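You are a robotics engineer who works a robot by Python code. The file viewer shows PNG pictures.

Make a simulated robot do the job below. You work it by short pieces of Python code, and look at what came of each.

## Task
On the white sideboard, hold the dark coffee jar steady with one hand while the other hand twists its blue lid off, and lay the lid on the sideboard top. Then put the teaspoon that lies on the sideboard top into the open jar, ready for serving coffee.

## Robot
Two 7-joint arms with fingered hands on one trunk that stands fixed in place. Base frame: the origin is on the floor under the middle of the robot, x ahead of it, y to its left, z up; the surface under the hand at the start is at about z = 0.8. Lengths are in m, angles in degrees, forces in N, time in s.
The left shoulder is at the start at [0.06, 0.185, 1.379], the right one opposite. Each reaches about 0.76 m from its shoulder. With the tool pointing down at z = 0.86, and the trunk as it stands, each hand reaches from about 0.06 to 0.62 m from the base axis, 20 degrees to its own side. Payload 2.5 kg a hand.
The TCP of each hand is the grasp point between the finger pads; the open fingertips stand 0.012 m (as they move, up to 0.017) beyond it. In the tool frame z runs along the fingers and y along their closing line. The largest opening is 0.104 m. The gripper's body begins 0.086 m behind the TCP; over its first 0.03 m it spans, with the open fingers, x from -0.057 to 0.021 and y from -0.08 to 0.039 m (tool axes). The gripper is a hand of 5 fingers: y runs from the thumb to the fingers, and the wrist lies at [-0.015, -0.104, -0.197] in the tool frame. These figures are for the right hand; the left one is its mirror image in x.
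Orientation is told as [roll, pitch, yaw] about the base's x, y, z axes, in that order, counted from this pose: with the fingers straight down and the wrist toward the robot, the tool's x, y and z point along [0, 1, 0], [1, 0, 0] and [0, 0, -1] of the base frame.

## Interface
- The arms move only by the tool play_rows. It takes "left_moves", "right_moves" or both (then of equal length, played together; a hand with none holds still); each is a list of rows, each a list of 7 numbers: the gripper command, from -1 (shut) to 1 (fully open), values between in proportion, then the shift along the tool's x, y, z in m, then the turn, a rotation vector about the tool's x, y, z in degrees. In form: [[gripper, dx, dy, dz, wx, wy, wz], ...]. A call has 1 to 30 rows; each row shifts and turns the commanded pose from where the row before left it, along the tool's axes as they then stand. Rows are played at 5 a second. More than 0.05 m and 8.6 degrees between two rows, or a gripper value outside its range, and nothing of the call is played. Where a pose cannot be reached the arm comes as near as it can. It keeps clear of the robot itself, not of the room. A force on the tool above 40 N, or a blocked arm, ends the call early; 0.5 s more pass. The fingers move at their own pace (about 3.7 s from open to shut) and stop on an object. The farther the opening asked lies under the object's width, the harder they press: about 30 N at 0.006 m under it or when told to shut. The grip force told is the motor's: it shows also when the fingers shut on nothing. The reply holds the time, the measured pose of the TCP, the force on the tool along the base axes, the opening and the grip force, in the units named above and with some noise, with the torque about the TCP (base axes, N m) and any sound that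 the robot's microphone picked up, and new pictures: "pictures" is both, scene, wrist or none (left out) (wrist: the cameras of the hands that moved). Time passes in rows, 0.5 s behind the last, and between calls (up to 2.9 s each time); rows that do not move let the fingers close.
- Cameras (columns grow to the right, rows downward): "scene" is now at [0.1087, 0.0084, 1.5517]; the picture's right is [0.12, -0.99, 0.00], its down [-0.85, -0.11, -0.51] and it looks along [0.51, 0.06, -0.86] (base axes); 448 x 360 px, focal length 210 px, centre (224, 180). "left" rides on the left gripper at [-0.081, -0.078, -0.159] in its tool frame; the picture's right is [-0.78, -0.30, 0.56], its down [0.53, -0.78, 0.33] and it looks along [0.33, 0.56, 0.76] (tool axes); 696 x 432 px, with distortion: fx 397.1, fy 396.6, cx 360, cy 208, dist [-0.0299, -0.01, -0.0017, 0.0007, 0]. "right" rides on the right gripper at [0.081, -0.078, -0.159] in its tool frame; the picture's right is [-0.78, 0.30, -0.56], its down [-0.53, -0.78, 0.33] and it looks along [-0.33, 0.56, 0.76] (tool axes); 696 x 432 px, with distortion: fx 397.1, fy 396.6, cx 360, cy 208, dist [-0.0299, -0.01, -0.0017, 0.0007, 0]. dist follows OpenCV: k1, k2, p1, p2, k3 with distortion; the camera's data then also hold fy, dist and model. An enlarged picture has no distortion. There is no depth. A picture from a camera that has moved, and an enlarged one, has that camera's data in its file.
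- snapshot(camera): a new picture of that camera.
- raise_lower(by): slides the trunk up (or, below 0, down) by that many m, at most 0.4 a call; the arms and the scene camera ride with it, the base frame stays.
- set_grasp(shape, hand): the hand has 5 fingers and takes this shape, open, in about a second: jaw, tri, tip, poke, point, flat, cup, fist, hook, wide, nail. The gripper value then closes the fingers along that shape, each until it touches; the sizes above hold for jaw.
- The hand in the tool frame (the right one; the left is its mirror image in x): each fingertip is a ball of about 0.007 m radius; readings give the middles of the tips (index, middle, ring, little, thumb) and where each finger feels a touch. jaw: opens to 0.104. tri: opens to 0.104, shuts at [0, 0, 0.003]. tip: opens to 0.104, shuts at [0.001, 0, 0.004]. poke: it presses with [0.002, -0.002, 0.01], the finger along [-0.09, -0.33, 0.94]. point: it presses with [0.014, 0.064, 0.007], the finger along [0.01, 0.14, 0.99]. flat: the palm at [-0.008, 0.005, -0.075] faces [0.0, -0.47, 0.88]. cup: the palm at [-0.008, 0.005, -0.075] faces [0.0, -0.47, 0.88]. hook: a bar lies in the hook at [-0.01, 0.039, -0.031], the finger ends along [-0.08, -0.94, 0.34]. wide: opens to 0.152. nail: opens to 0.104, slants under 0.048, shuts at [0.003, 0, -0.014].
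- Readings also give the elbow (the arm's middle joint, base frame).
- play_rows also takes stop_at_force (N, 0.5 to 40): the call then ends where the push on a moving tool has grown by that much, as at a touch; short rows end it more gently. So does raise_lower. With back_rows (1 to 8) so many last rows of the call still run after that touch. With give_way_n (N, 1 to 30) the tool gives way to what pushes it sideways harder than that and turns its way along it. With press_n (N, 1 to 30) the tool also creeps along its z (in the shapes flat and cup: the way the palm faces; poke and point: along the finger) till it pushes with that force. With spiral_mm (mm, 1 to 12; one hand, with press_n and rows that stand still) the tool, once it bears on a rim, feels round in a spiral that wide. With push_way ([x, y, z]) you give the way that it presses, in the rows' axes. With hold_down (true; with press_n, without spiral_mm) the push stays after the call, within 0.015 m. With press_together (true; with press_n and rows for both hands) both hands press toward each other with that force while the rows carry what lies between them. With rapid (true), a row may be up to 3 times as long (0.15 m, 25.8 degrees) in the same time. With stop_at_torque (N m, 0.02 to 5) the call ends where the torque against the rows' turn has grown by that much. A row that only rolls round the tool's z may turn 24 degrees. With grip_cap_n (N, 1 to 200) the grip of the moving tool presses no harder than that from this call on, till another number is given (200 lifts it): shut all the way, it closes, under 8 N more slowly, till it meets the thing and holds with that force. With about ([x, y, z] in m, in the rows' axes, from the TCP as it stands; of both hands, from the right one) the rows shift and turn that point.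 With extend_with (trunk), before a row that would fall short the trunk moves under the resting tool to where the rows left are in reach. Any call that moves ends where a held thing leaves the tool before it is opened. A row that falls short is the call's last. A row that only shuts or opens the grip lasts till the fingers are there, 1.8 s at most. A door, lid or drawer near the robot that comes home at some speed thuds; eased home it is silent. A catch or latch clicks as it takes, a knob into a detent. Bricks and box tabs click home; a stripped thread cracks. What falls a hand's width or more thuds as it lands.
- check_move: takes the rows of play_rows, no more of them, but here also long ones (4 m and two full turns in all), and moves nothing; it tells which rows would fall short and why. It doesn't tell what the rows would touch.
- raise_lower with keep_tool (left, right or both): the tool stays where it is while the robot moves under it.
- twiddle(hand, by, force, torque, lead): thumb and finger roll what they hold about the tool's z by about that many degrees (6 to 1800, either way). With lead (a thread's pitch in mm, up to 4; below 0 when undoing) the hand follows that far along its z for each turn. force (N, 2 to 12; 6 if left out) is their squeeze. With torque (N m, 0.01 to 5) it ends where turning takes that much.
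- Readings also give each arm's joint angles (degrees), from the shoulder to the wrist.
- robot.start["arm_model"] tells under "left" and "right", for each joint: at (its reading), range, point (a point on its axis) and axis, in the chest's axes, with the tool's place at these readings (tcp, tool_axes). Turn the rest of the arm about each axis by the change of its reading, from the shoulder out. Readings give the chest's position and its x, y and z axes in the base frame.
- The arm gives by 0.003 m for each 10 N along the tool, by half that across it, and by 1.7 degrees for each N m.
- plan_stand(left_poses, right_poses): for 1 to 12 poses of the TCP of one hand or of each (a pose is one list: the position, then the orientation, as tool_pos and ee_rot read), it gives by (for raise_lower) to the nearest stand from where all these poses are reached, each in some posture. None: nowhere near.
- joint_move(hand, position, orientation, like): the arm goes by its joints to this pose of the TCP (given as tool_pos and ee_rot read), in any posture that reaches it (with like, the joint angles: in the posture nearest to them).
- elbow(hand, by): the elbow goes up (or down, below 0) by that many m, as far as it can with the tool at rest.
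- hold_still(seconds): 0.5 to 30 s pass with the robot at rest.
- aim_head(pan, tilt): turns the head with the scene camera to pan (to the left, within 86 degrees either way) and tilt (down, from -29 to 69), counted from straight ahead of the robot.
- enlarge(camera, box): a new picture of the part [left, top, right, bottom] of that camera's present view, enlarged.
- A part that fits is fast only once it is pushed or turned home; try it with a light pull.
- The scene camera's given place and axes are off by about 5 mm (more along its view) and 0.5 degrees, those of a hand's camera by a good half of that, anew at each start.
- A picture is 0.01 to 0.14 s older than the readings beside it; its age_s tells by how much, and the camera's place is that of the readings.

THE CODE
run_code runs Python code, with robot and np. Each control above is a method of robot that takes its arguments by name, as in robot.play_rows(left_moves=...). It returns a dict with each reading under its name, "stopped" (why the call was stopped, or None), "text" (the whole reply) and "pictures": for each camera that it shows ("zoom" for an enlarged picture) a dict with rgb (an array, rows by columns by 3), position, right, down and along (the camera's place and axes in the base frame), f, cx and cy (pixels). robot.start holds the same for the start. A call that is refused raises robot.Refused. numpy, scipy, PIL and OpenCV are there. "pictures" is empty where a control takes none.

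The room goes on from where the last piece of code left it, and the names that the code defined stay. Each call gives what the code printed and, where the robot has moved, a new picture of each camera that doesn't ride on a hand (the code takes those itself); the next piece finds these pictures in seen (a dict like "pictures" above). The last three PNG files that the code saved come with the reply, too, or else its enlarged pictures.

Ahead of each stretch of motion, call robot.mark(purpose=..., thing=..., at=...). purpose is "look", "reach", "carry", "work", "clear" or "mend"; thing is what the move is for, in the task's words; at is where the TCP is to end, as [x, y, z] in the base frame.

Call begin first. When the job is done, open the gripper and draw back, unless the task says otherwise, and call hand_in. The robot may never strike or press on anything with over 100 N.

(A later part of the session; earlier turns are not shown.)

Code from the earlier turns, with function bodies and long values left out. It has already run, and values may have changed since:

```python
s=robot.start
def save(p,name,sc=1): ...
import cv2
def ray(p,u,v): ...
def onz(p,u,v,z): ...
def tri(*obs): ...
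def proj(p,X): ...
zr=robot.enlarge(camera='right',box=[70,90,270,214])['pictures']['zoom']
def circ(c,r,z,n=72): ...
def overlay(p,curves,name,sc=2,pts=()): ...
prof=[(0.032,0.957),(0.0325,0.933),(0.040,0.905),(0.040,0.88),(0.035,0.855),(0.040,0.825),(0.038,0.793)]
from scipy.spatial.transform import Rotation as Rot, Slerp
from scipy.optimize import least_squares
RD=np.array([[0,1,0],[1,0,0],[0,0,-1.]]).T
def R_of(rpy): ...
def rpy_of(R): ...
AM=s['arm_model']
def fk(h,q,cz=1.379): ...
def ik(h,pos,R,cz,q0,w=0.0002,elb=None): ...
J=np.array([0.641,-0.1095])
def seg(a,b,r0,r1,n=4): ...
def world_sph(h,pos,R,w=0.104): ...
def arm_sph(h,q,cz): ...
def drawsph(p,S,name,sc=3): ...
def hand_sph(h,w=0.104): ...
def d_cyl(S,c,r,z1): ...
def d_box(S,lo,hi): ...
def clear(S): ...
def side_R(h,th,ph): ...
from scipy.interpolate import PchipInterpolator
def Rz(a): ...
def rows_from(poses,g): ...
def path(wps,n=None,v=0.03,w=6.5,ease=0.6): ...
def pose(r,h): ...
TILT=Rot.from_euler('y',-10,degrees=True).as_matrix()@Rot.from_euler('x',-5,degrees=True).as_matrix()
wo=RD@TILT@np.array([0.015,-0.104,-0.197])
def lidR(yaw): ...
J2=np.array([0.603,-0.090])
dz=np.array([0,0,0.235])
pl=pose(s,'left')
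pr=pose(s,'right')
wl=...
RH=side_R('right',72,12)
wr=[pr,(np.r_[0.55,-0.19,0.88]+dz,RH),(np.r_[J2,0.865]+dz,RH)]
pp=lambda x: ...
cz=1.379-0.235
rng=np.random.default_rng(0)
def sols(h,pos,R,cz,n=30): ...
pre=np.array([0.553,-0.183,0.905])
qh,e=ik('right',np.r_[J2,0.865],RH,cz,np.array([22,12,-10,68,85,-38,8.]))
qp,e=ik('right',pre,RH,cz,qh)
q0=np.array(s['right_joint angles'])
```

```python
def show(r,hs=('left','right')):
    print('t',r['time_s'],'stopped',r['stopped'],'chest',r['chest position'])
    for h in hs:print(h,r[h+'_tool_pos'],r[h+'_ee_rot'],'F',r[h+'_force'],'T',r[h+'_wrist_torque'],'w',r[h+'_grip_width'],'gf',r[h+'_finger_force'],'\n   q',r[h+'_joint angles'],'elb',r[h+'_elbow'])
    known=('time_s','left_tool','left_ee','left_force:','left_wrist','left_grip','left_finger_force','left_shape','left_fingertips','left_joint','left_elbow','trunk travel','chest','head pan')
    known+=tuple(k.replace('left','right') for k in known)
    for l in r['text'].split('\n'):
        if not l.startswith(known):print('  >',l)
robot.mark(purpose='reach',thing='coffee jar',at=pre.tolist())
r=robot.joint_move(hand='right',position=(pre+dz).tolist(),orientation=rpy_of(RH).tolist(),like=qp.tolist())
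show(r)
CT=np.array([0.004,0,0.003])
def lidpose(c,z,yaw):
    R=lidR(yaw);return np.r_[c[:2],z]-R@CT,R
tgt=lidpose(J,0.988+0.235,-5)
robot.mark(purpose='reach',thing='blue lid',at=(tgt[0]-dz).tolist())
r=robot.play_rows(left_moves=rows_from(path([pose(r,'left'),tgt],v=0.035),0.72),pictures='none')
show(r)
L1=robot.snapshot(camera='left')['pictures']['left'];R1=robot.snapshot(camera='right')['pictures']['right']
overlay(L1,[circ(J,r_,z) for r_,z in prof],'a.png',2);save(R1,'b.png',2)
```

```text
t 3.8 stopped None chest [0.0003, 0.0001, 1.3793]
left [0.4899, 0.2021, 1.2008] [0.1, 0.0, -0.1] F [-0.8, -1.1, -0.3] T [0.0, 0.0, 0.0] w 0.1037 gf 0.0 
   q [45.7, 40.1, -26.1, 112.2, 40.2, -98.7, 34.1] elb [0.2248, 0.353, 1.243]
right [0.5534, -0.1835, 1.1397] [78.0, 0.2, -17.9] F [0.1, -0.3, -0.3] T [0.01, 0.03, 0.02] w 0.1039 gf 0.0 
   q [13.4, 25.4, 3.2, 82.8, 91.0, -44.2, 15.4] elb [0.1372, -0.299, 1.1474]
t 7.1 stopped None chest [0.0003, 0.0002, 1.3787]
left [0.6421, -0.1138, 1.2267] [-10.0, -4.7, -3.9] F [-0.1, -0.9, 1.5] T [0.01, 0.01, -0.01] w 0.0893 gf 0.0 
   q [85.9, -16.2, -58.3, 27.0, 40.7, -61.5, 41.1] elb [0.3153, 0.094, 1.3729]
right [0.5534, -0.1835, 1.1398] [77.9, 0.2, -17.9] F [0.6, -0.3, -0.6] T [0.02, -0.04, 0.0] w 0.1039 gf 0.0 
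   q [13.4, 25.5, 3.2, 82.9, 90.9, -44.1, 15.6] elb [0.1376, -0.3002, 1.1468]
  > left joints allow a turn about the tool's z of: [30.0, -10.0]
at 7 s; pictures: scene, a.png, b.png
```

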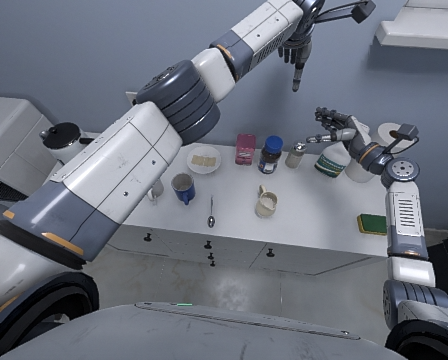

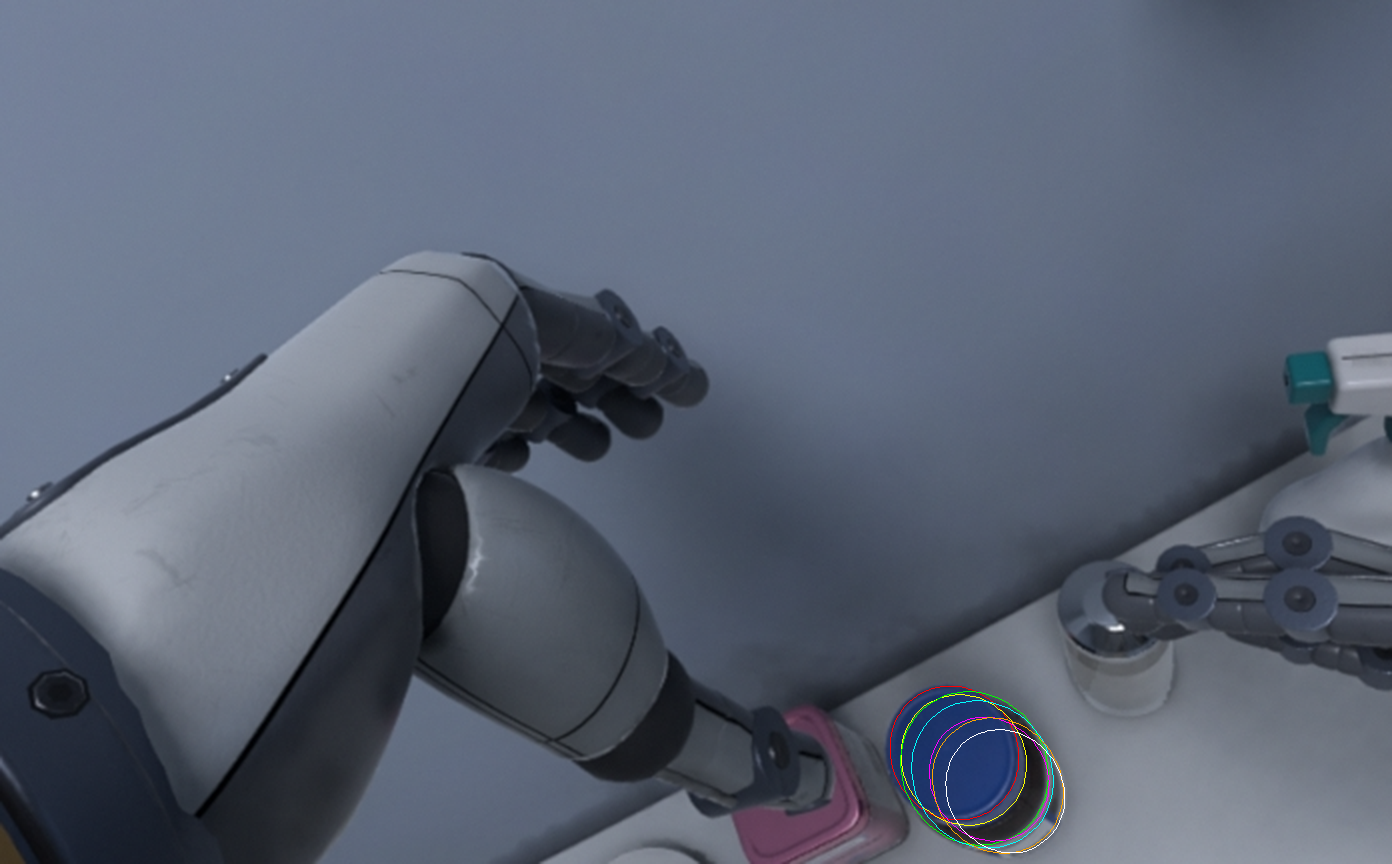

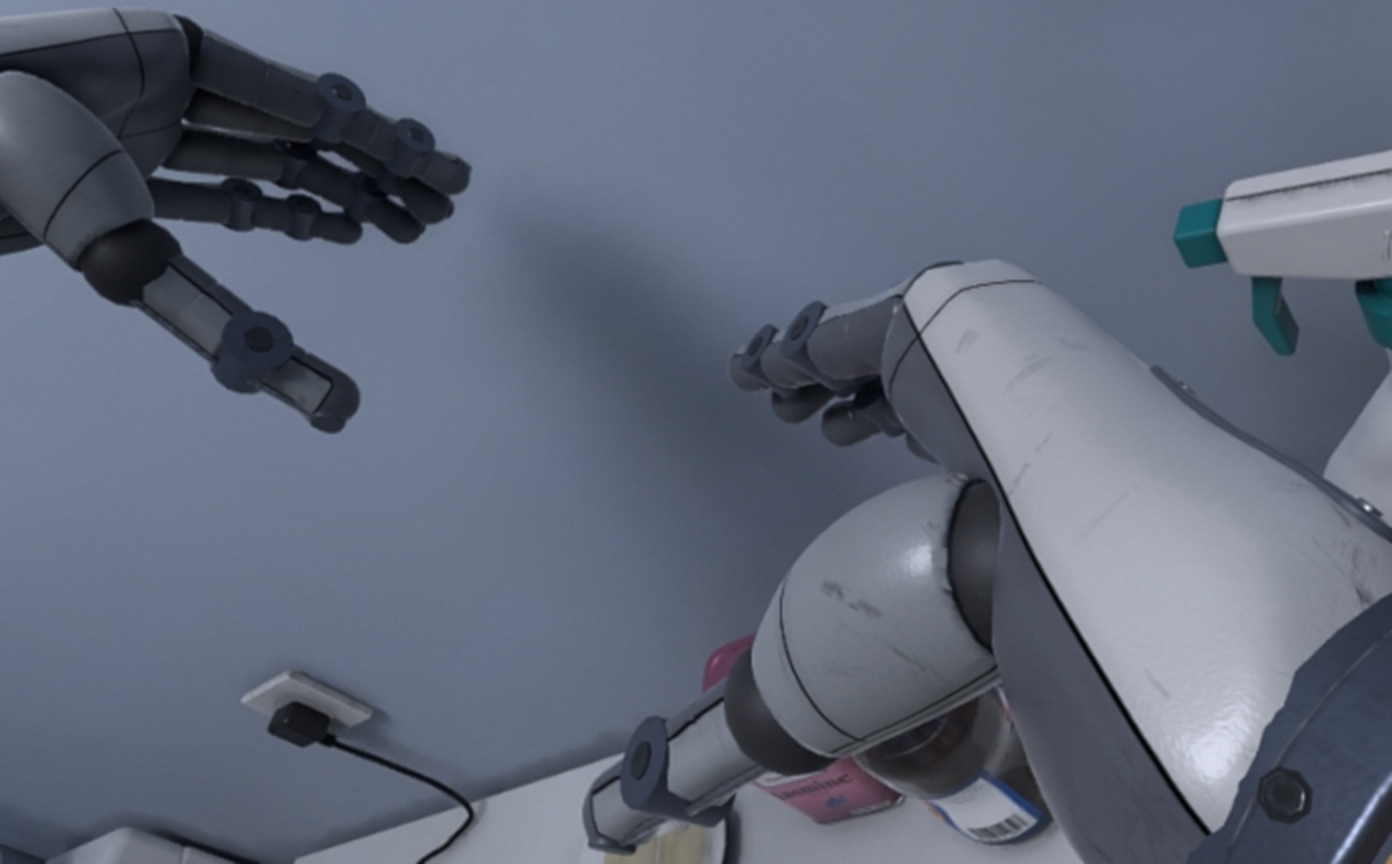

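```python
zL1=robot.enlarge(camera='left',box=[410,325,570,425])['pictures']['zoom']
robot.mark(purpose='reach',thing='blue lid',at=(tgt[0]-dz).tolist())
r=robot.raise_lower(by=-0.235)
show(r)
L2=robot.snapshot(camera='left')['pictures']['left'];R2=robot.snapshot(camera='right')['pictures']['right']
overlay(L2,[circ(J,r_,z) for r_,z in prof[:2]+prof[-1:]],'a.png',2);overlay(R2,[circ(J,r_,z) for r_,z in prof],'b.png',2)
```

```text
t 10.5 stopped None chest [0.0006, 0.0004, 1.1438]
left [0.6429, -0.1114, 0.9942] [-10.0, -4.8, -3.9] F [-0.1, 0.0, -0.2] T [0.0, -0.03, 0.02] w 0.0893 gf 0.1 
   q [86.0, -15.9, -58.8, 27.2, 41.2, -61.4, 41.2] elb [0.3187, 0.0936, 1.1342]
right [0.5527, -0.1839, 0.9059] [77.9, 0.2, -17.9] F [-0.1, -0.1, -0.3] T [-0.02, 0.01, 0.02] w 0.1039 gf 0.1 
   q [13.4, 25.5, 3.2, 83.1, 90.8, -44.2, 15.7] elb [0.1394, -0.3014, 0.9136]
at 10 s; pictures: scene, a.png, b.png
```

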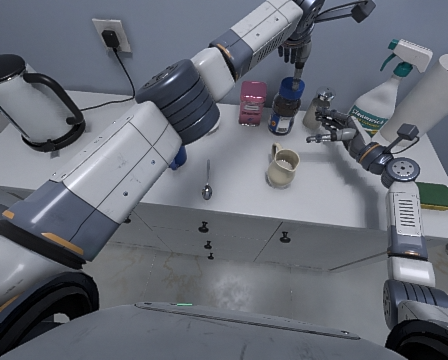

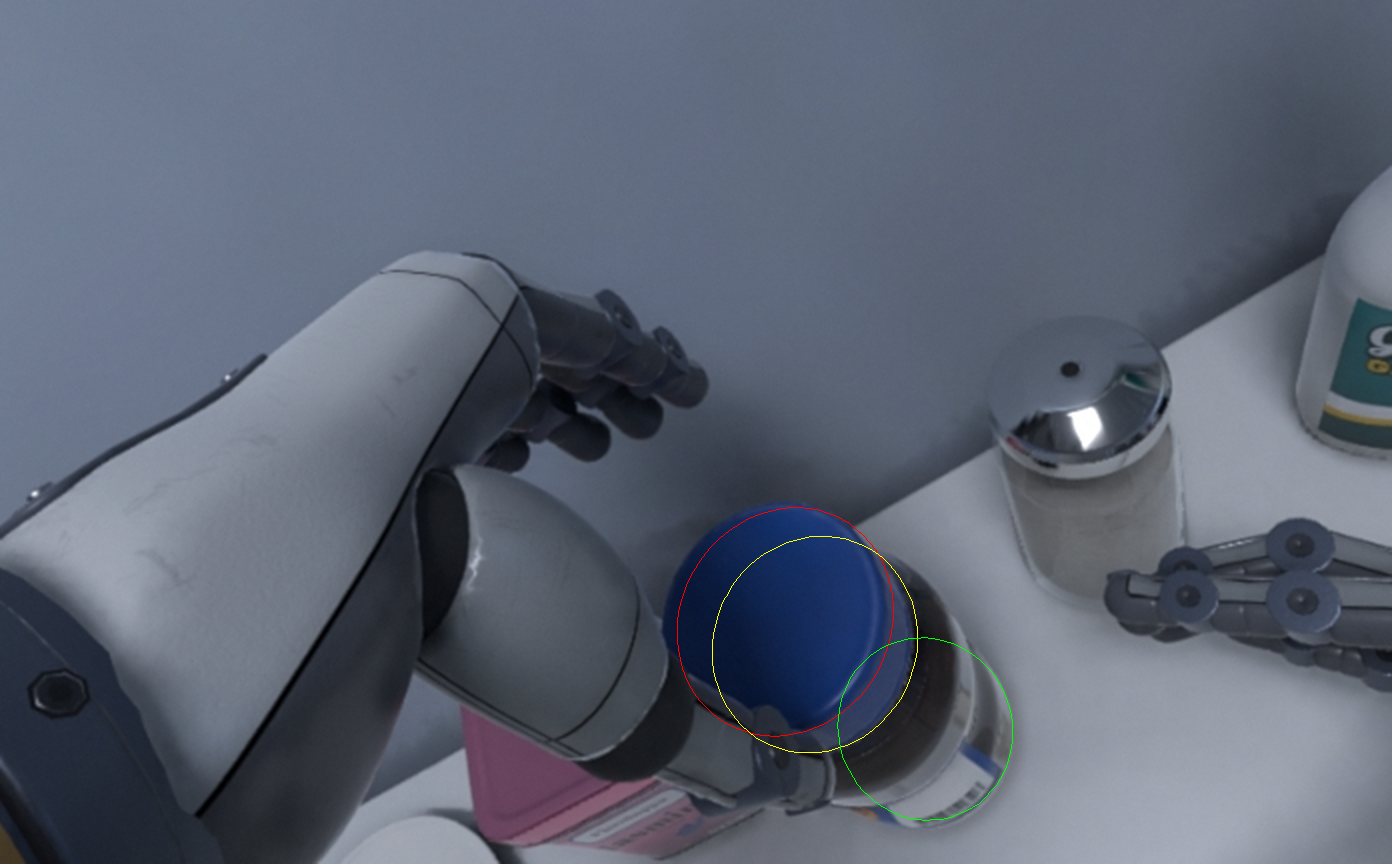

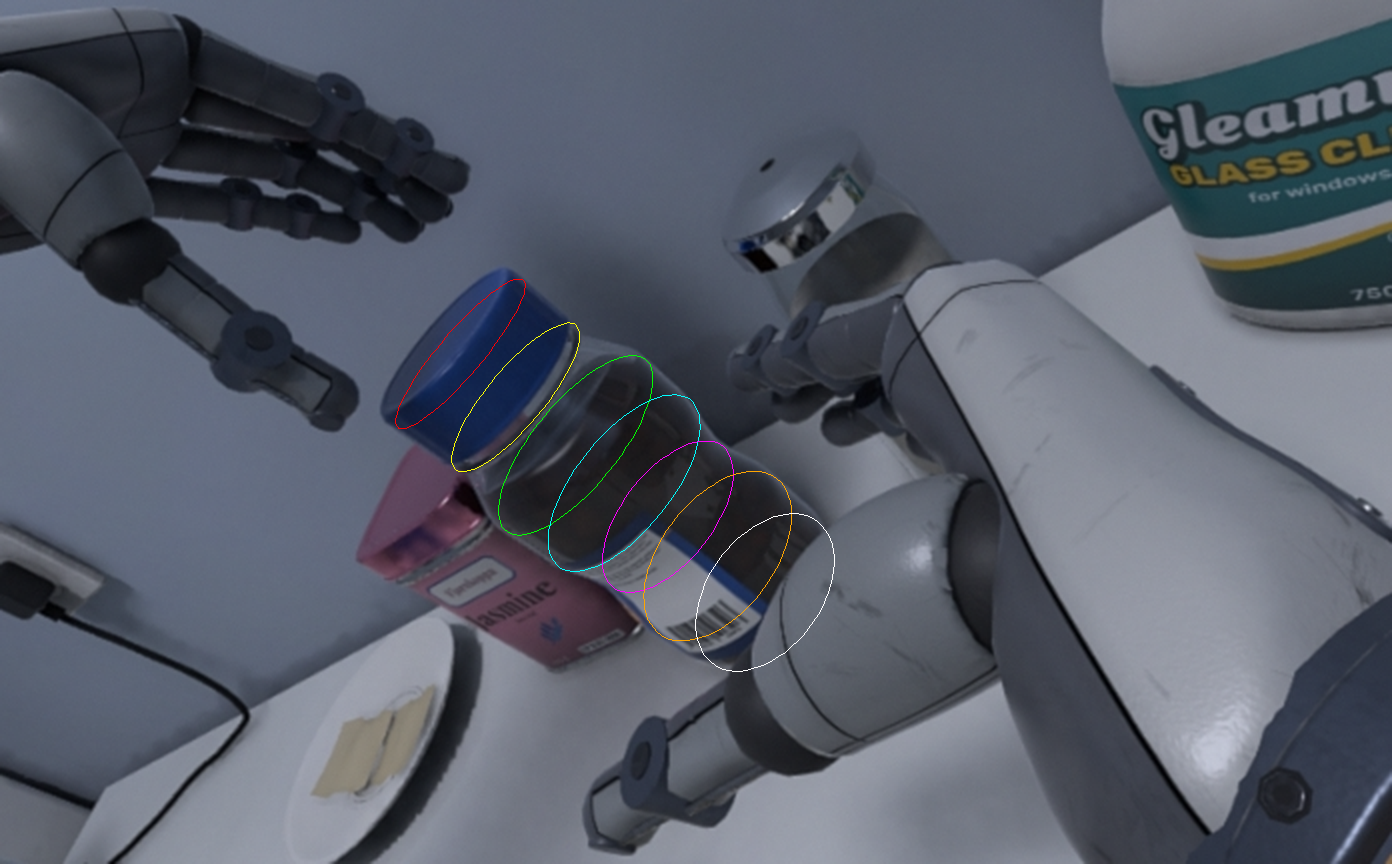

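```python
zL2=robot.enlarge(camera='left',box=[290,240,530,390])['pictures']['zoom']
zR2=robot.enlarge(camera='right',box=[120,120,480,344])['pictures']['zoom']
def blue_contour(p):
    hsv=cv2.cvtColor(cv2.GaussianBlur(np.asarray(p['rgb']).astype(np.uint8),(3,3),0),cv2.COLOR_RGB2HSV)
    m=((hsv[...,0]>103)&(hsv[...,0]<122)&(hsv[...,1]>105)).astype(np.uint8)
    m=cv2.morphologyEx(m,cv2.MORPH_OPEN,np.ones((5,5),np.uint8))
    cs,_=cv2.findContours(m,cv2.RETR_EXTERNAL,cv2.CHAIN_APPROX_NONE)
    return max(cs,key=cv2.contourArea)[:,0,:].astype(float)+0.5
ang=np.linspace(0,2*np.pi,36,endpoint=False);DIRS=np.stack([np.cos(ang),np.sin(ang)],1)
def lidpts(x):return np.vstack([circ(x,x[4]-0.0015,x[2]),circ(x,x[4],x[2]-0.0015),circ(x,x[4],x[2]-x[3])])
def fitlid(ps,x0,fix=False):
    sup=[(blue_contour(p_)@DIRS.T).max(0) for p_ in ps]
    def f(x):
        if fix:x=np.r_[x,x0[3:]]
        return np.concatenate([((proj(p_,lidpts(x))@DIRS.T).max(0)-s_)/p_['f']*400 for p_,s_ in zip(ps,sup)])
    o=least_squares(f,x0[:3] if fix else x0,loss='soft_l1',x_scale=0.001,diff_step=1e-4)
    return o.x,np.abs(o.fun).reshape(len(ps),-1).mean(1)
x0=np.array([0.641,-0.108,0.962,0.026,0.0325])
for ps in([zL2,zR2],[zL2,zR2,zL1,zr],[zL2,zL1],[zR2,zr]):print(fitlid(ps,x0))
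xl,_=fitlid([zL2,zR2,zL1,zr],x0)
prof=[(xl[4],xl[2]),(xl[4],xl[2]-xl[3]),(0.041,0.91),(0.041,0.885),(0.036,0.86),(0.041,0.83),(0.039,0.795)]
overlay(zL2,[circ(xl,r_,z) for r_,z in prof[:3]],'a.png',2);overlay(zR2,[circ(xl,r_,z) for r_,z in prof],'b.png',2)
save(zR2,'c.png',2)
```

```text
(array([ 0.6415, -0.109 ,  0.9635,  0.0265,  0.0319]), array([2.2587, 0.6372]))
(array([ 0.6413, -0.109 ,  0.9634,  0.0266,  0.0318]), array([2.2552, 0.7791, 1.0477, 1.66  ]))
(array([ 0.6426, -0.1083,  0.9649,  0.0392,  0.0305]), array([1.414 , 1.1744]))
(array([ 0.639 , -0.1109,  0.963 ,  0.0247,  0.0321]), array([0.7154, 0.8529]))
at 10 s; pictures: a.png, b.png, c.png
```

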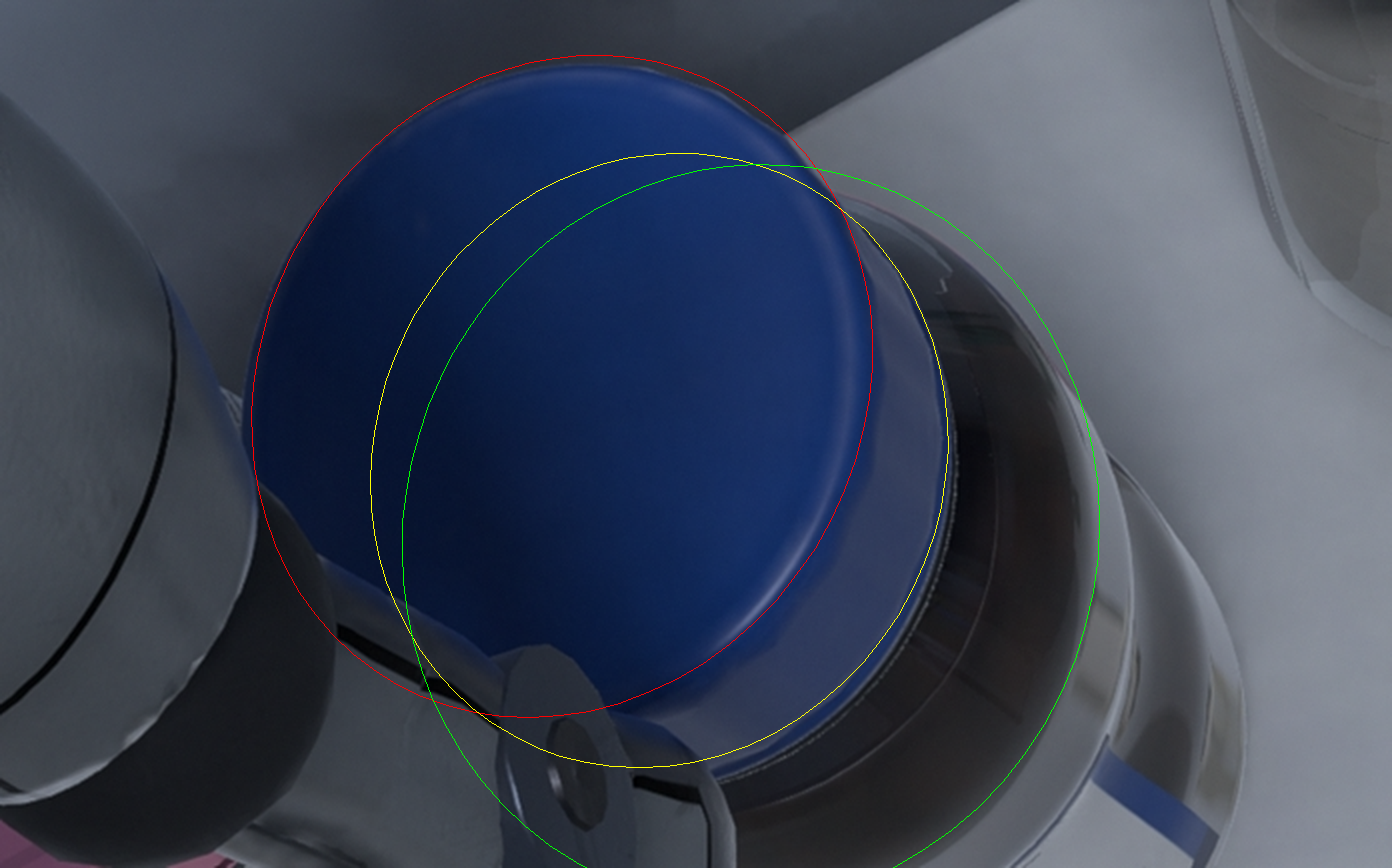

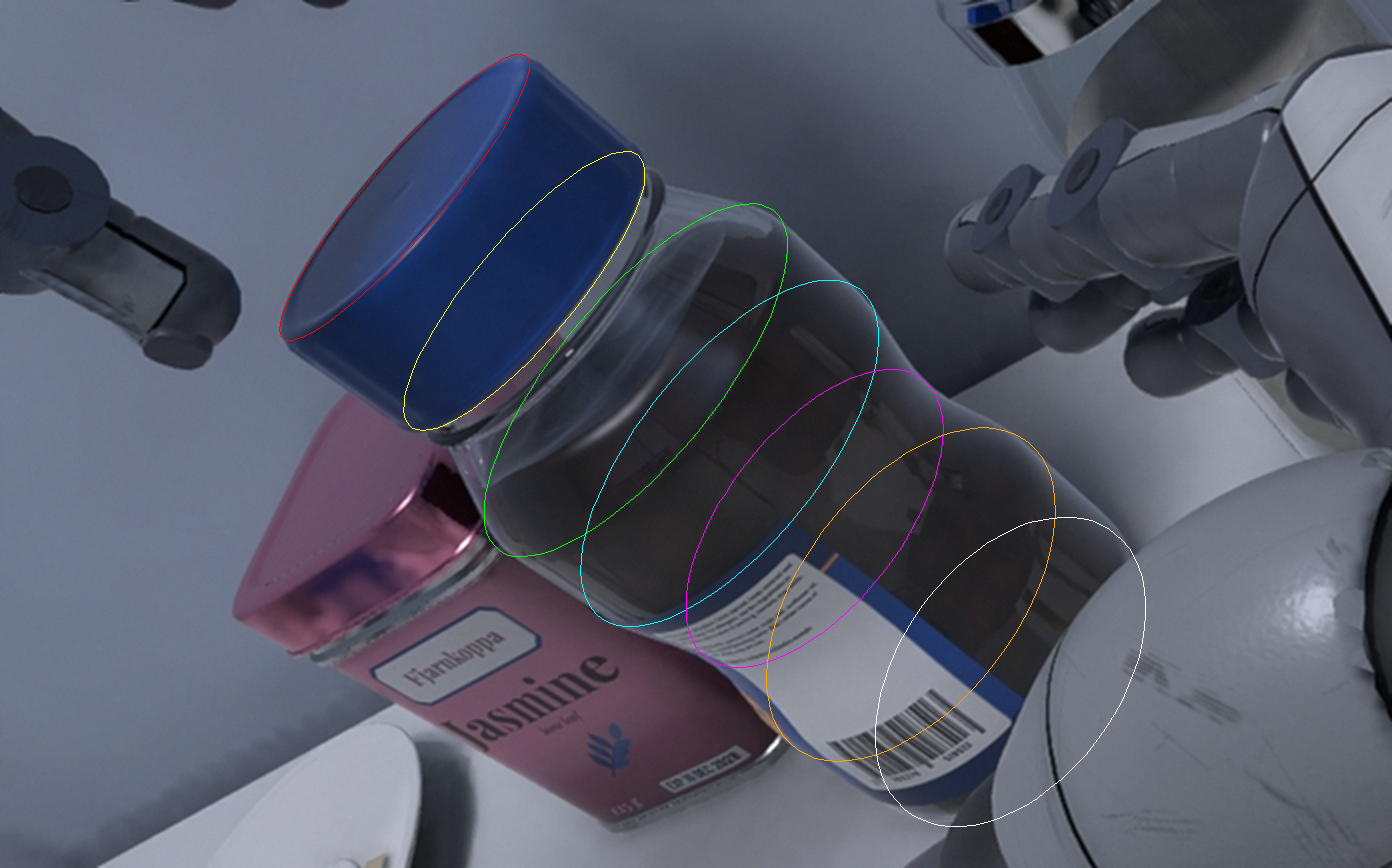

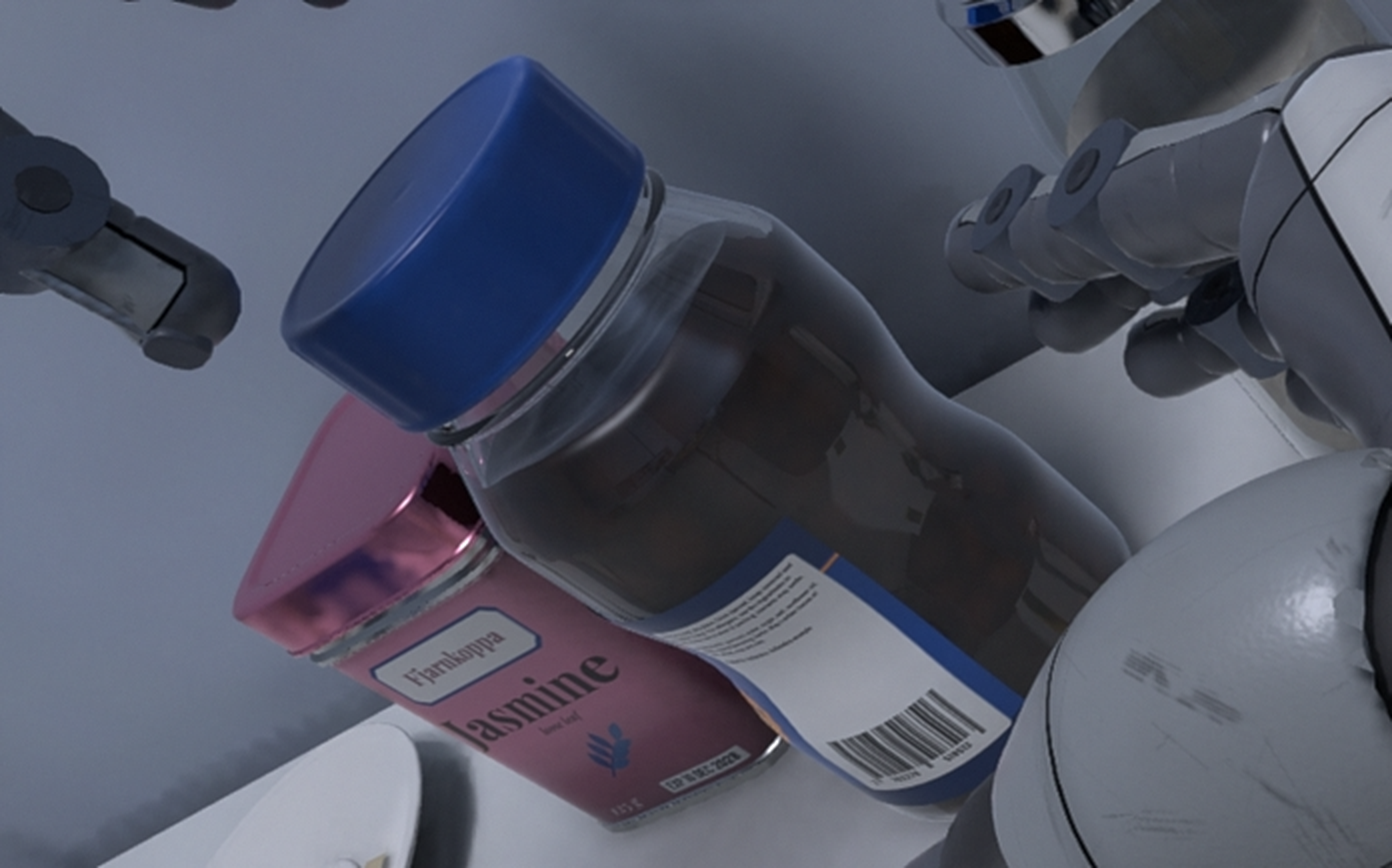

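```python
J=np.array([0.6418,-0.1086]);J2=np.array([0.606,-0.0905]);ZL=0.9495
G=lambda w:2*w/0.104-1
tgt=lidpose(J,ZL,-15)
rows=rows_from(path([pose(r,'left'),tgt],n=5),G(0.085))+[[-1,0,0,0,0,0,0]]
print(robot.check_move(left_moves=rows)['text'])
robot.mark(purpose='reach',thing='blue lid',at=tgt[0].tolist())
r=robot.play_rows(left_moves=rows,pictures='none')
show(r,['left']);print(tgt[0],r['left_fingertips'])
save(robot.enlarge(camera='right',box=[120,70,480,294])['pictures']['zoom'],'b.png',2)
save(robot.snapshot(camera='left')['pictures']['left'],'a.png',2)
```

```text
every row is in reach
left fingertips at the last pose, as now bent (base frame): [[0.689, -0.133, 0.953], [0.693, -0.116, 0.95], [0.698, -0.101, 0.951], [0.701, -0.082, 0.965], [0.589, -0.101, 0.944]]
t 14.1 stopped None chest [0.0006, 0.0004, 1.1437]
left [0.6384, -0.1117, 0.9517] [-10.2, -4.8, -14.3] F [-1.1, -0.1, 0.0] T [0.02, 0.07, -0.05] w 0.0527 gf 30.3 
   q [81.8, -12.4, -63.2, 28.6, 51.5, -54.0, 28.9] elb [0.3194, 0.1099, 1.1145]
  > left_touch: [[-0.0049, 0.0282, 0.0036], [0.0116, 0.0268, 0.0044], -, -, [0.0001, -0.037, 0.004]]
  > left joints allow a turn about the tool's z of: [20.0, -20.0]
[ 0.6407 -0.1118  0.9531] [[-0.0063, 0.0322, 0.0046], [0.0116, 0.0316, 0.0046], [0.0268, 0.0258, -0.0002], [0.0432, 0.0278, -0.0115], [-0.0011, -0.042, 0.0026]]
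at 14 s; pictures: scene, b.png, a.png
```

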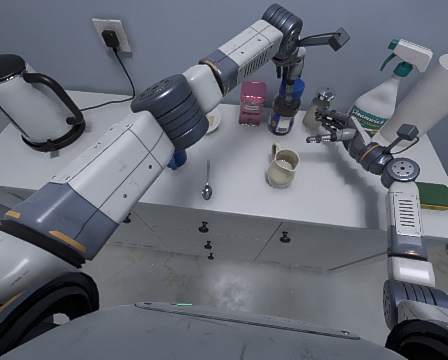

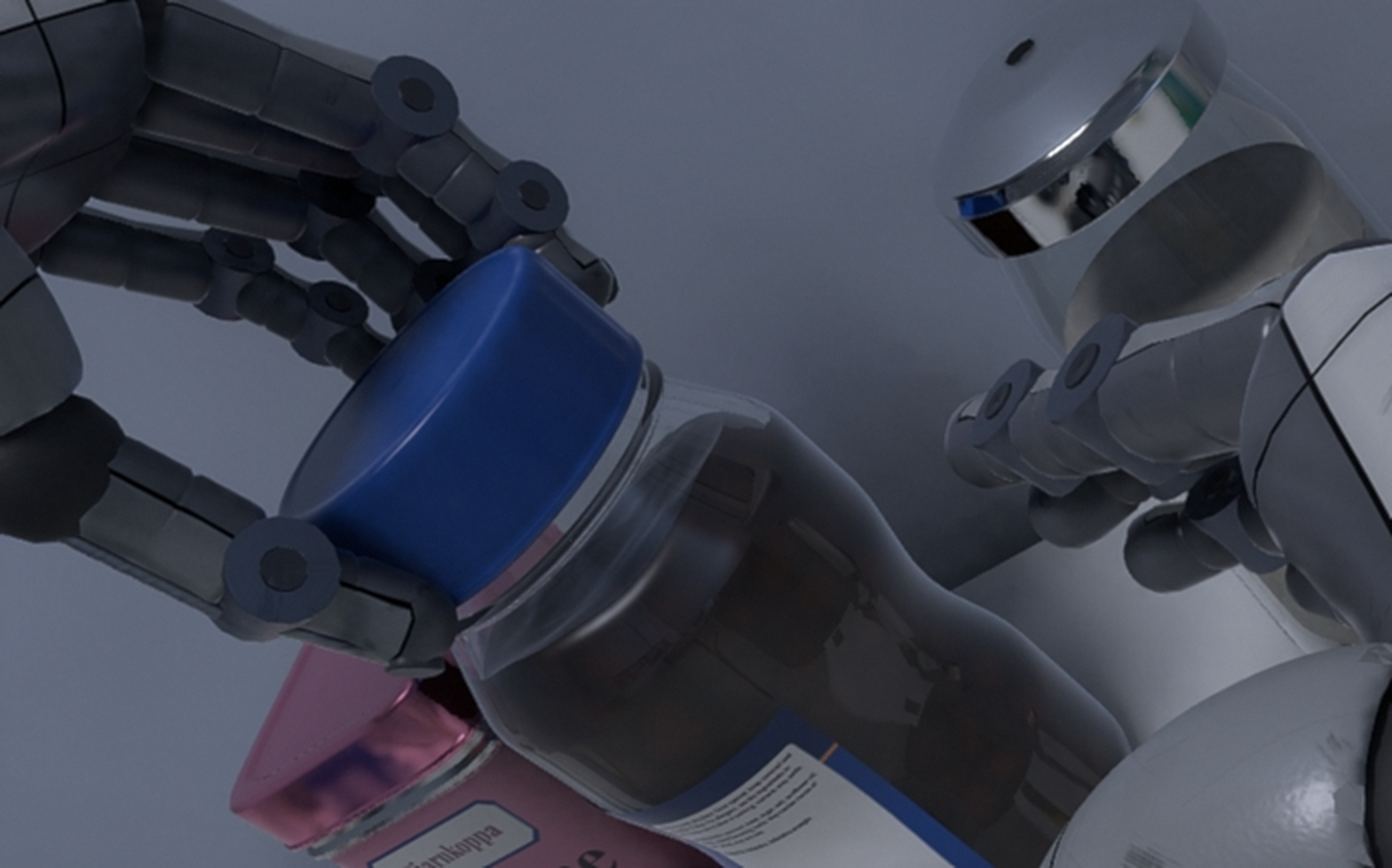

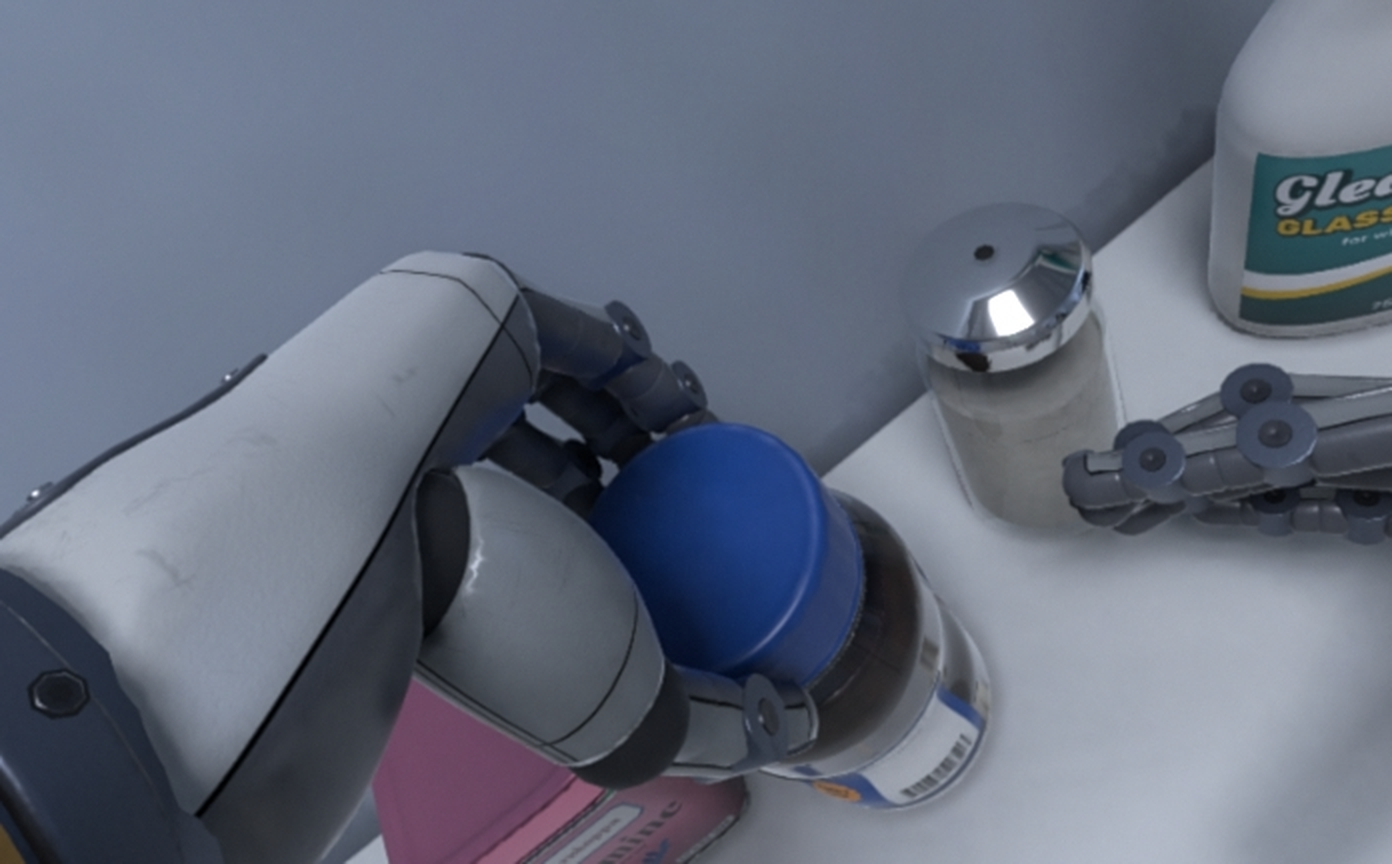

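```python
o=robot.enlarge(camera='left',box=[250,170,560,400]);zL3=o['pictures']['zoom']
print(o.keys())
zR3=robot.enlarge(camera='right',box=[120,120,480,344])['pictures']['zoom']
print(fitlid([zL3,zR3],xl,True),fitlid([zR3],xl,True),fitlid([zR2],xl,True),fitlid([zL3],xl,True))
pl,Rl=pose(r,'left');tips=np.array(r['left_fingertips'])@Rl.T+pl
print(Rl.T@(zL3['position']-pl), zR3['position'],zR2['position'])
overlay(zL3,[circ(xl,r_,z) for r_,z in prof[:2]],'a.png',2,tips);overlay(zR3,[circ(xl,r_,z) for r_,z in prof],'b.png',2,tips)
```

```text
dict_keys(['stopped', 'text', '1.85 times; it has an f, cx and cy of its own', 'pictures'])
(array([ 0.6427, -0.1111,  0.9672]), array([24.5724,  4.835 ])) (array([ 0.6453, -0.1084,  0.9641]), array([4.4684])) (array([ 0.6413, -0.1093,  0.9636]), array([0.6541])) (array([ 0.623 , -0.1155,  1.0188]), array([15.9989]))
[-0.0813 -0.0779 -0.1583] [ 0.4367 -0.2913  1.017 ] [ 0.4368 -0.2913  1.0175]
at 14 s; pictures: a.png, b.png
```

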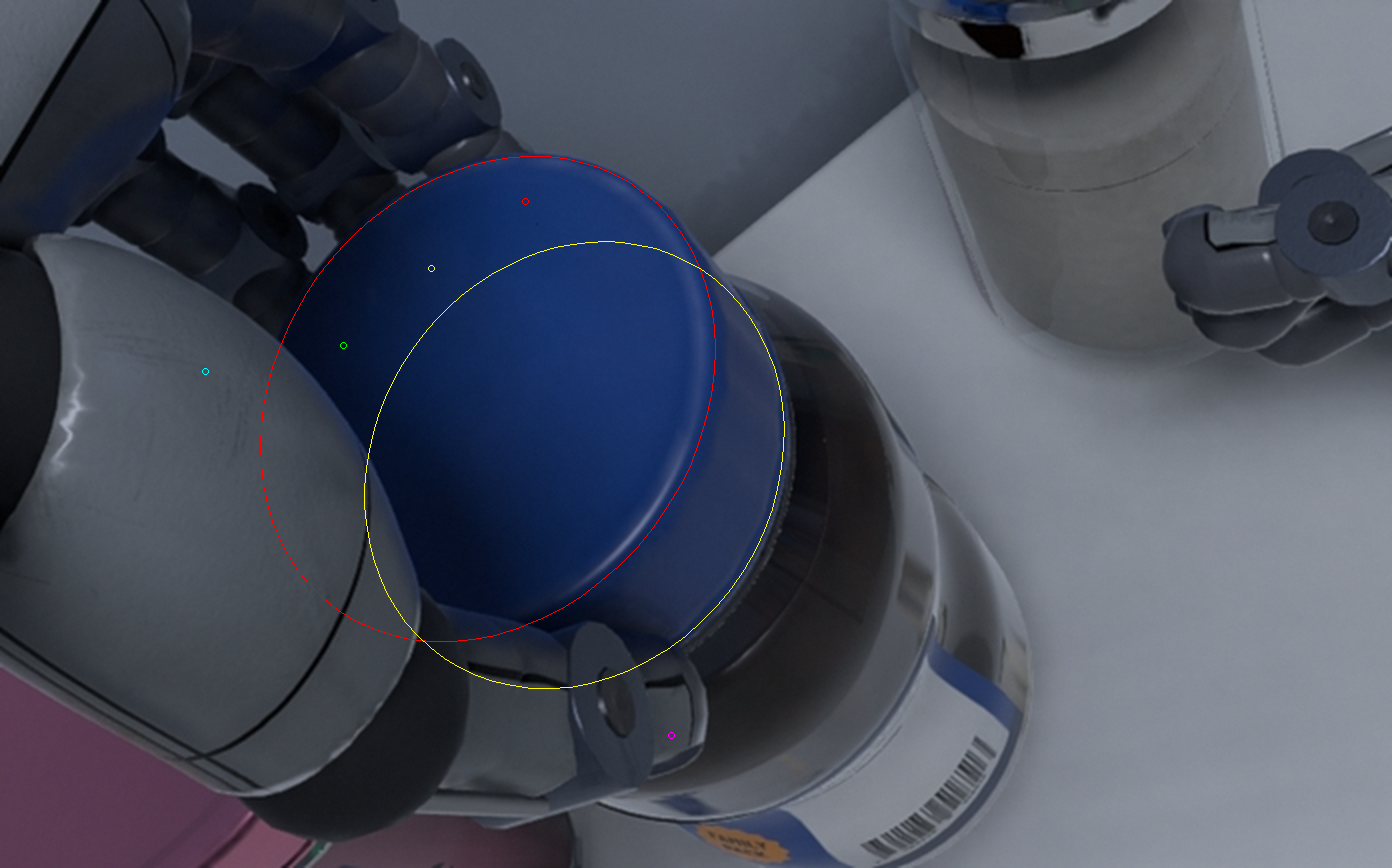

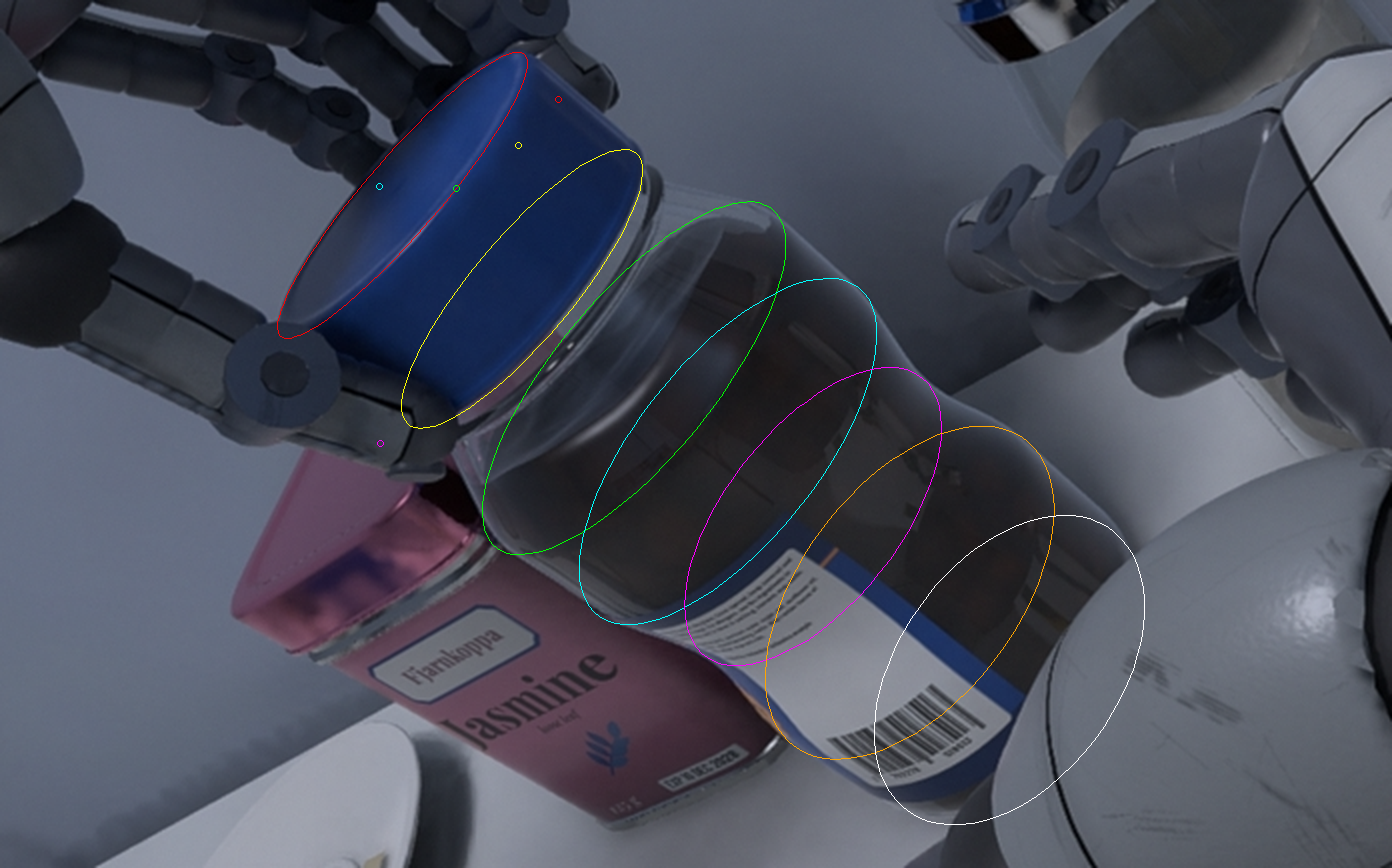

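```python
pl,Rl=pose(r,'left');c_t=Rl.T@(np.r_[J,ZL]-pl);print(c_t)
def lp(c,z,dy):
    R=Rz(dy)@Rl;return np.r_[c,z]-R@c_t,R
ps=[(pl,Rl),lp(J+(J2-J)*.05,ZL+.006,0),lp(J+(J2-J)*.25,ZL+.010,-5),lp(J+(J2-J)*.55,ZL+.011,-12),lp(J+(J2-J)*.85,ZL+.009,-19),lp(J2,ZL+.006,-23),lp(J2,ZL+.003,-23),lp(J2,ZL,-23)]
rows=rows_from(ps,-1)
print(robot.check_move(left_moves=rows)['text'][:40])
robot.mark(purpose='carry',thing='coffee jar',at=ps[-1][0].tolist())
r=robot.play_rows(left_moves=rows,pictures='none')
show(r);print(ps[-1][0],r['left_fingertips'])
zR4=robot.snapshot(camera='right')['pictures']['right'];zL4=robot.enlarge(camera='left',box=[250,170,560,400])['pictures']['zoom']
overlay(zL4,[circ(J2,r_,z) for r_,z in prof[:2]+prof[-1:]],'a.png',2);overlay(zR4,[circ(J2,r_,z) for r_,z in prof],'b.png',2)
```

```text
[0.0042 0.0023 0.0017]
every row is in reach
left fingertips at
t 15.7 stopped None chest [0.0009, 0.0003, 1.1442]
left [0.603, -0.0936, 0.9515] [-10.2, -5.2, -37.1] F [-0.2, 0.4, -3.6] T [-0.01, -0.02, -0.01] w 0.0494 gf 29.6 
   q [81.7, 1.9, -72.5, 45.1, 78.6, -53.3, 5.0] elb [0.3277, 0.1772, 1.113]
right [0.5528, -0.1822, 0.9047] [77.9, 0.2, -17.9] F [-0.1, 0.5, -0.6] T [-0.02, -0.03, -0.03] w 0.1039 gf 0.0 
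   q [13.4, 25.4, 3.2, 82.8, 90.9, -44.2, 15.4] elb [0.1394, -0.3014, 0.9136]
  > left_touch: [[-0.0053, 0.0281, 0.0041], [0.0112, 0.0265, 0.0043], -, -, [0.0008, -0.0362, 0.0032]]
  > left joints allow a turn about the tool's z of: [20.0, -60.0]
[ 0.6017 -0.092   0.9517] [[-0.0063, 0.0322, 0.0046], [0.0116, 0.0316, 0.0046], [0.0268, 0.0258, -0.0002], [0.0433, 0.0259, -0.012], [-0.0011, -0.042, 0.0026]]
at 16 s; pictures: scene, a.png, b.png
```

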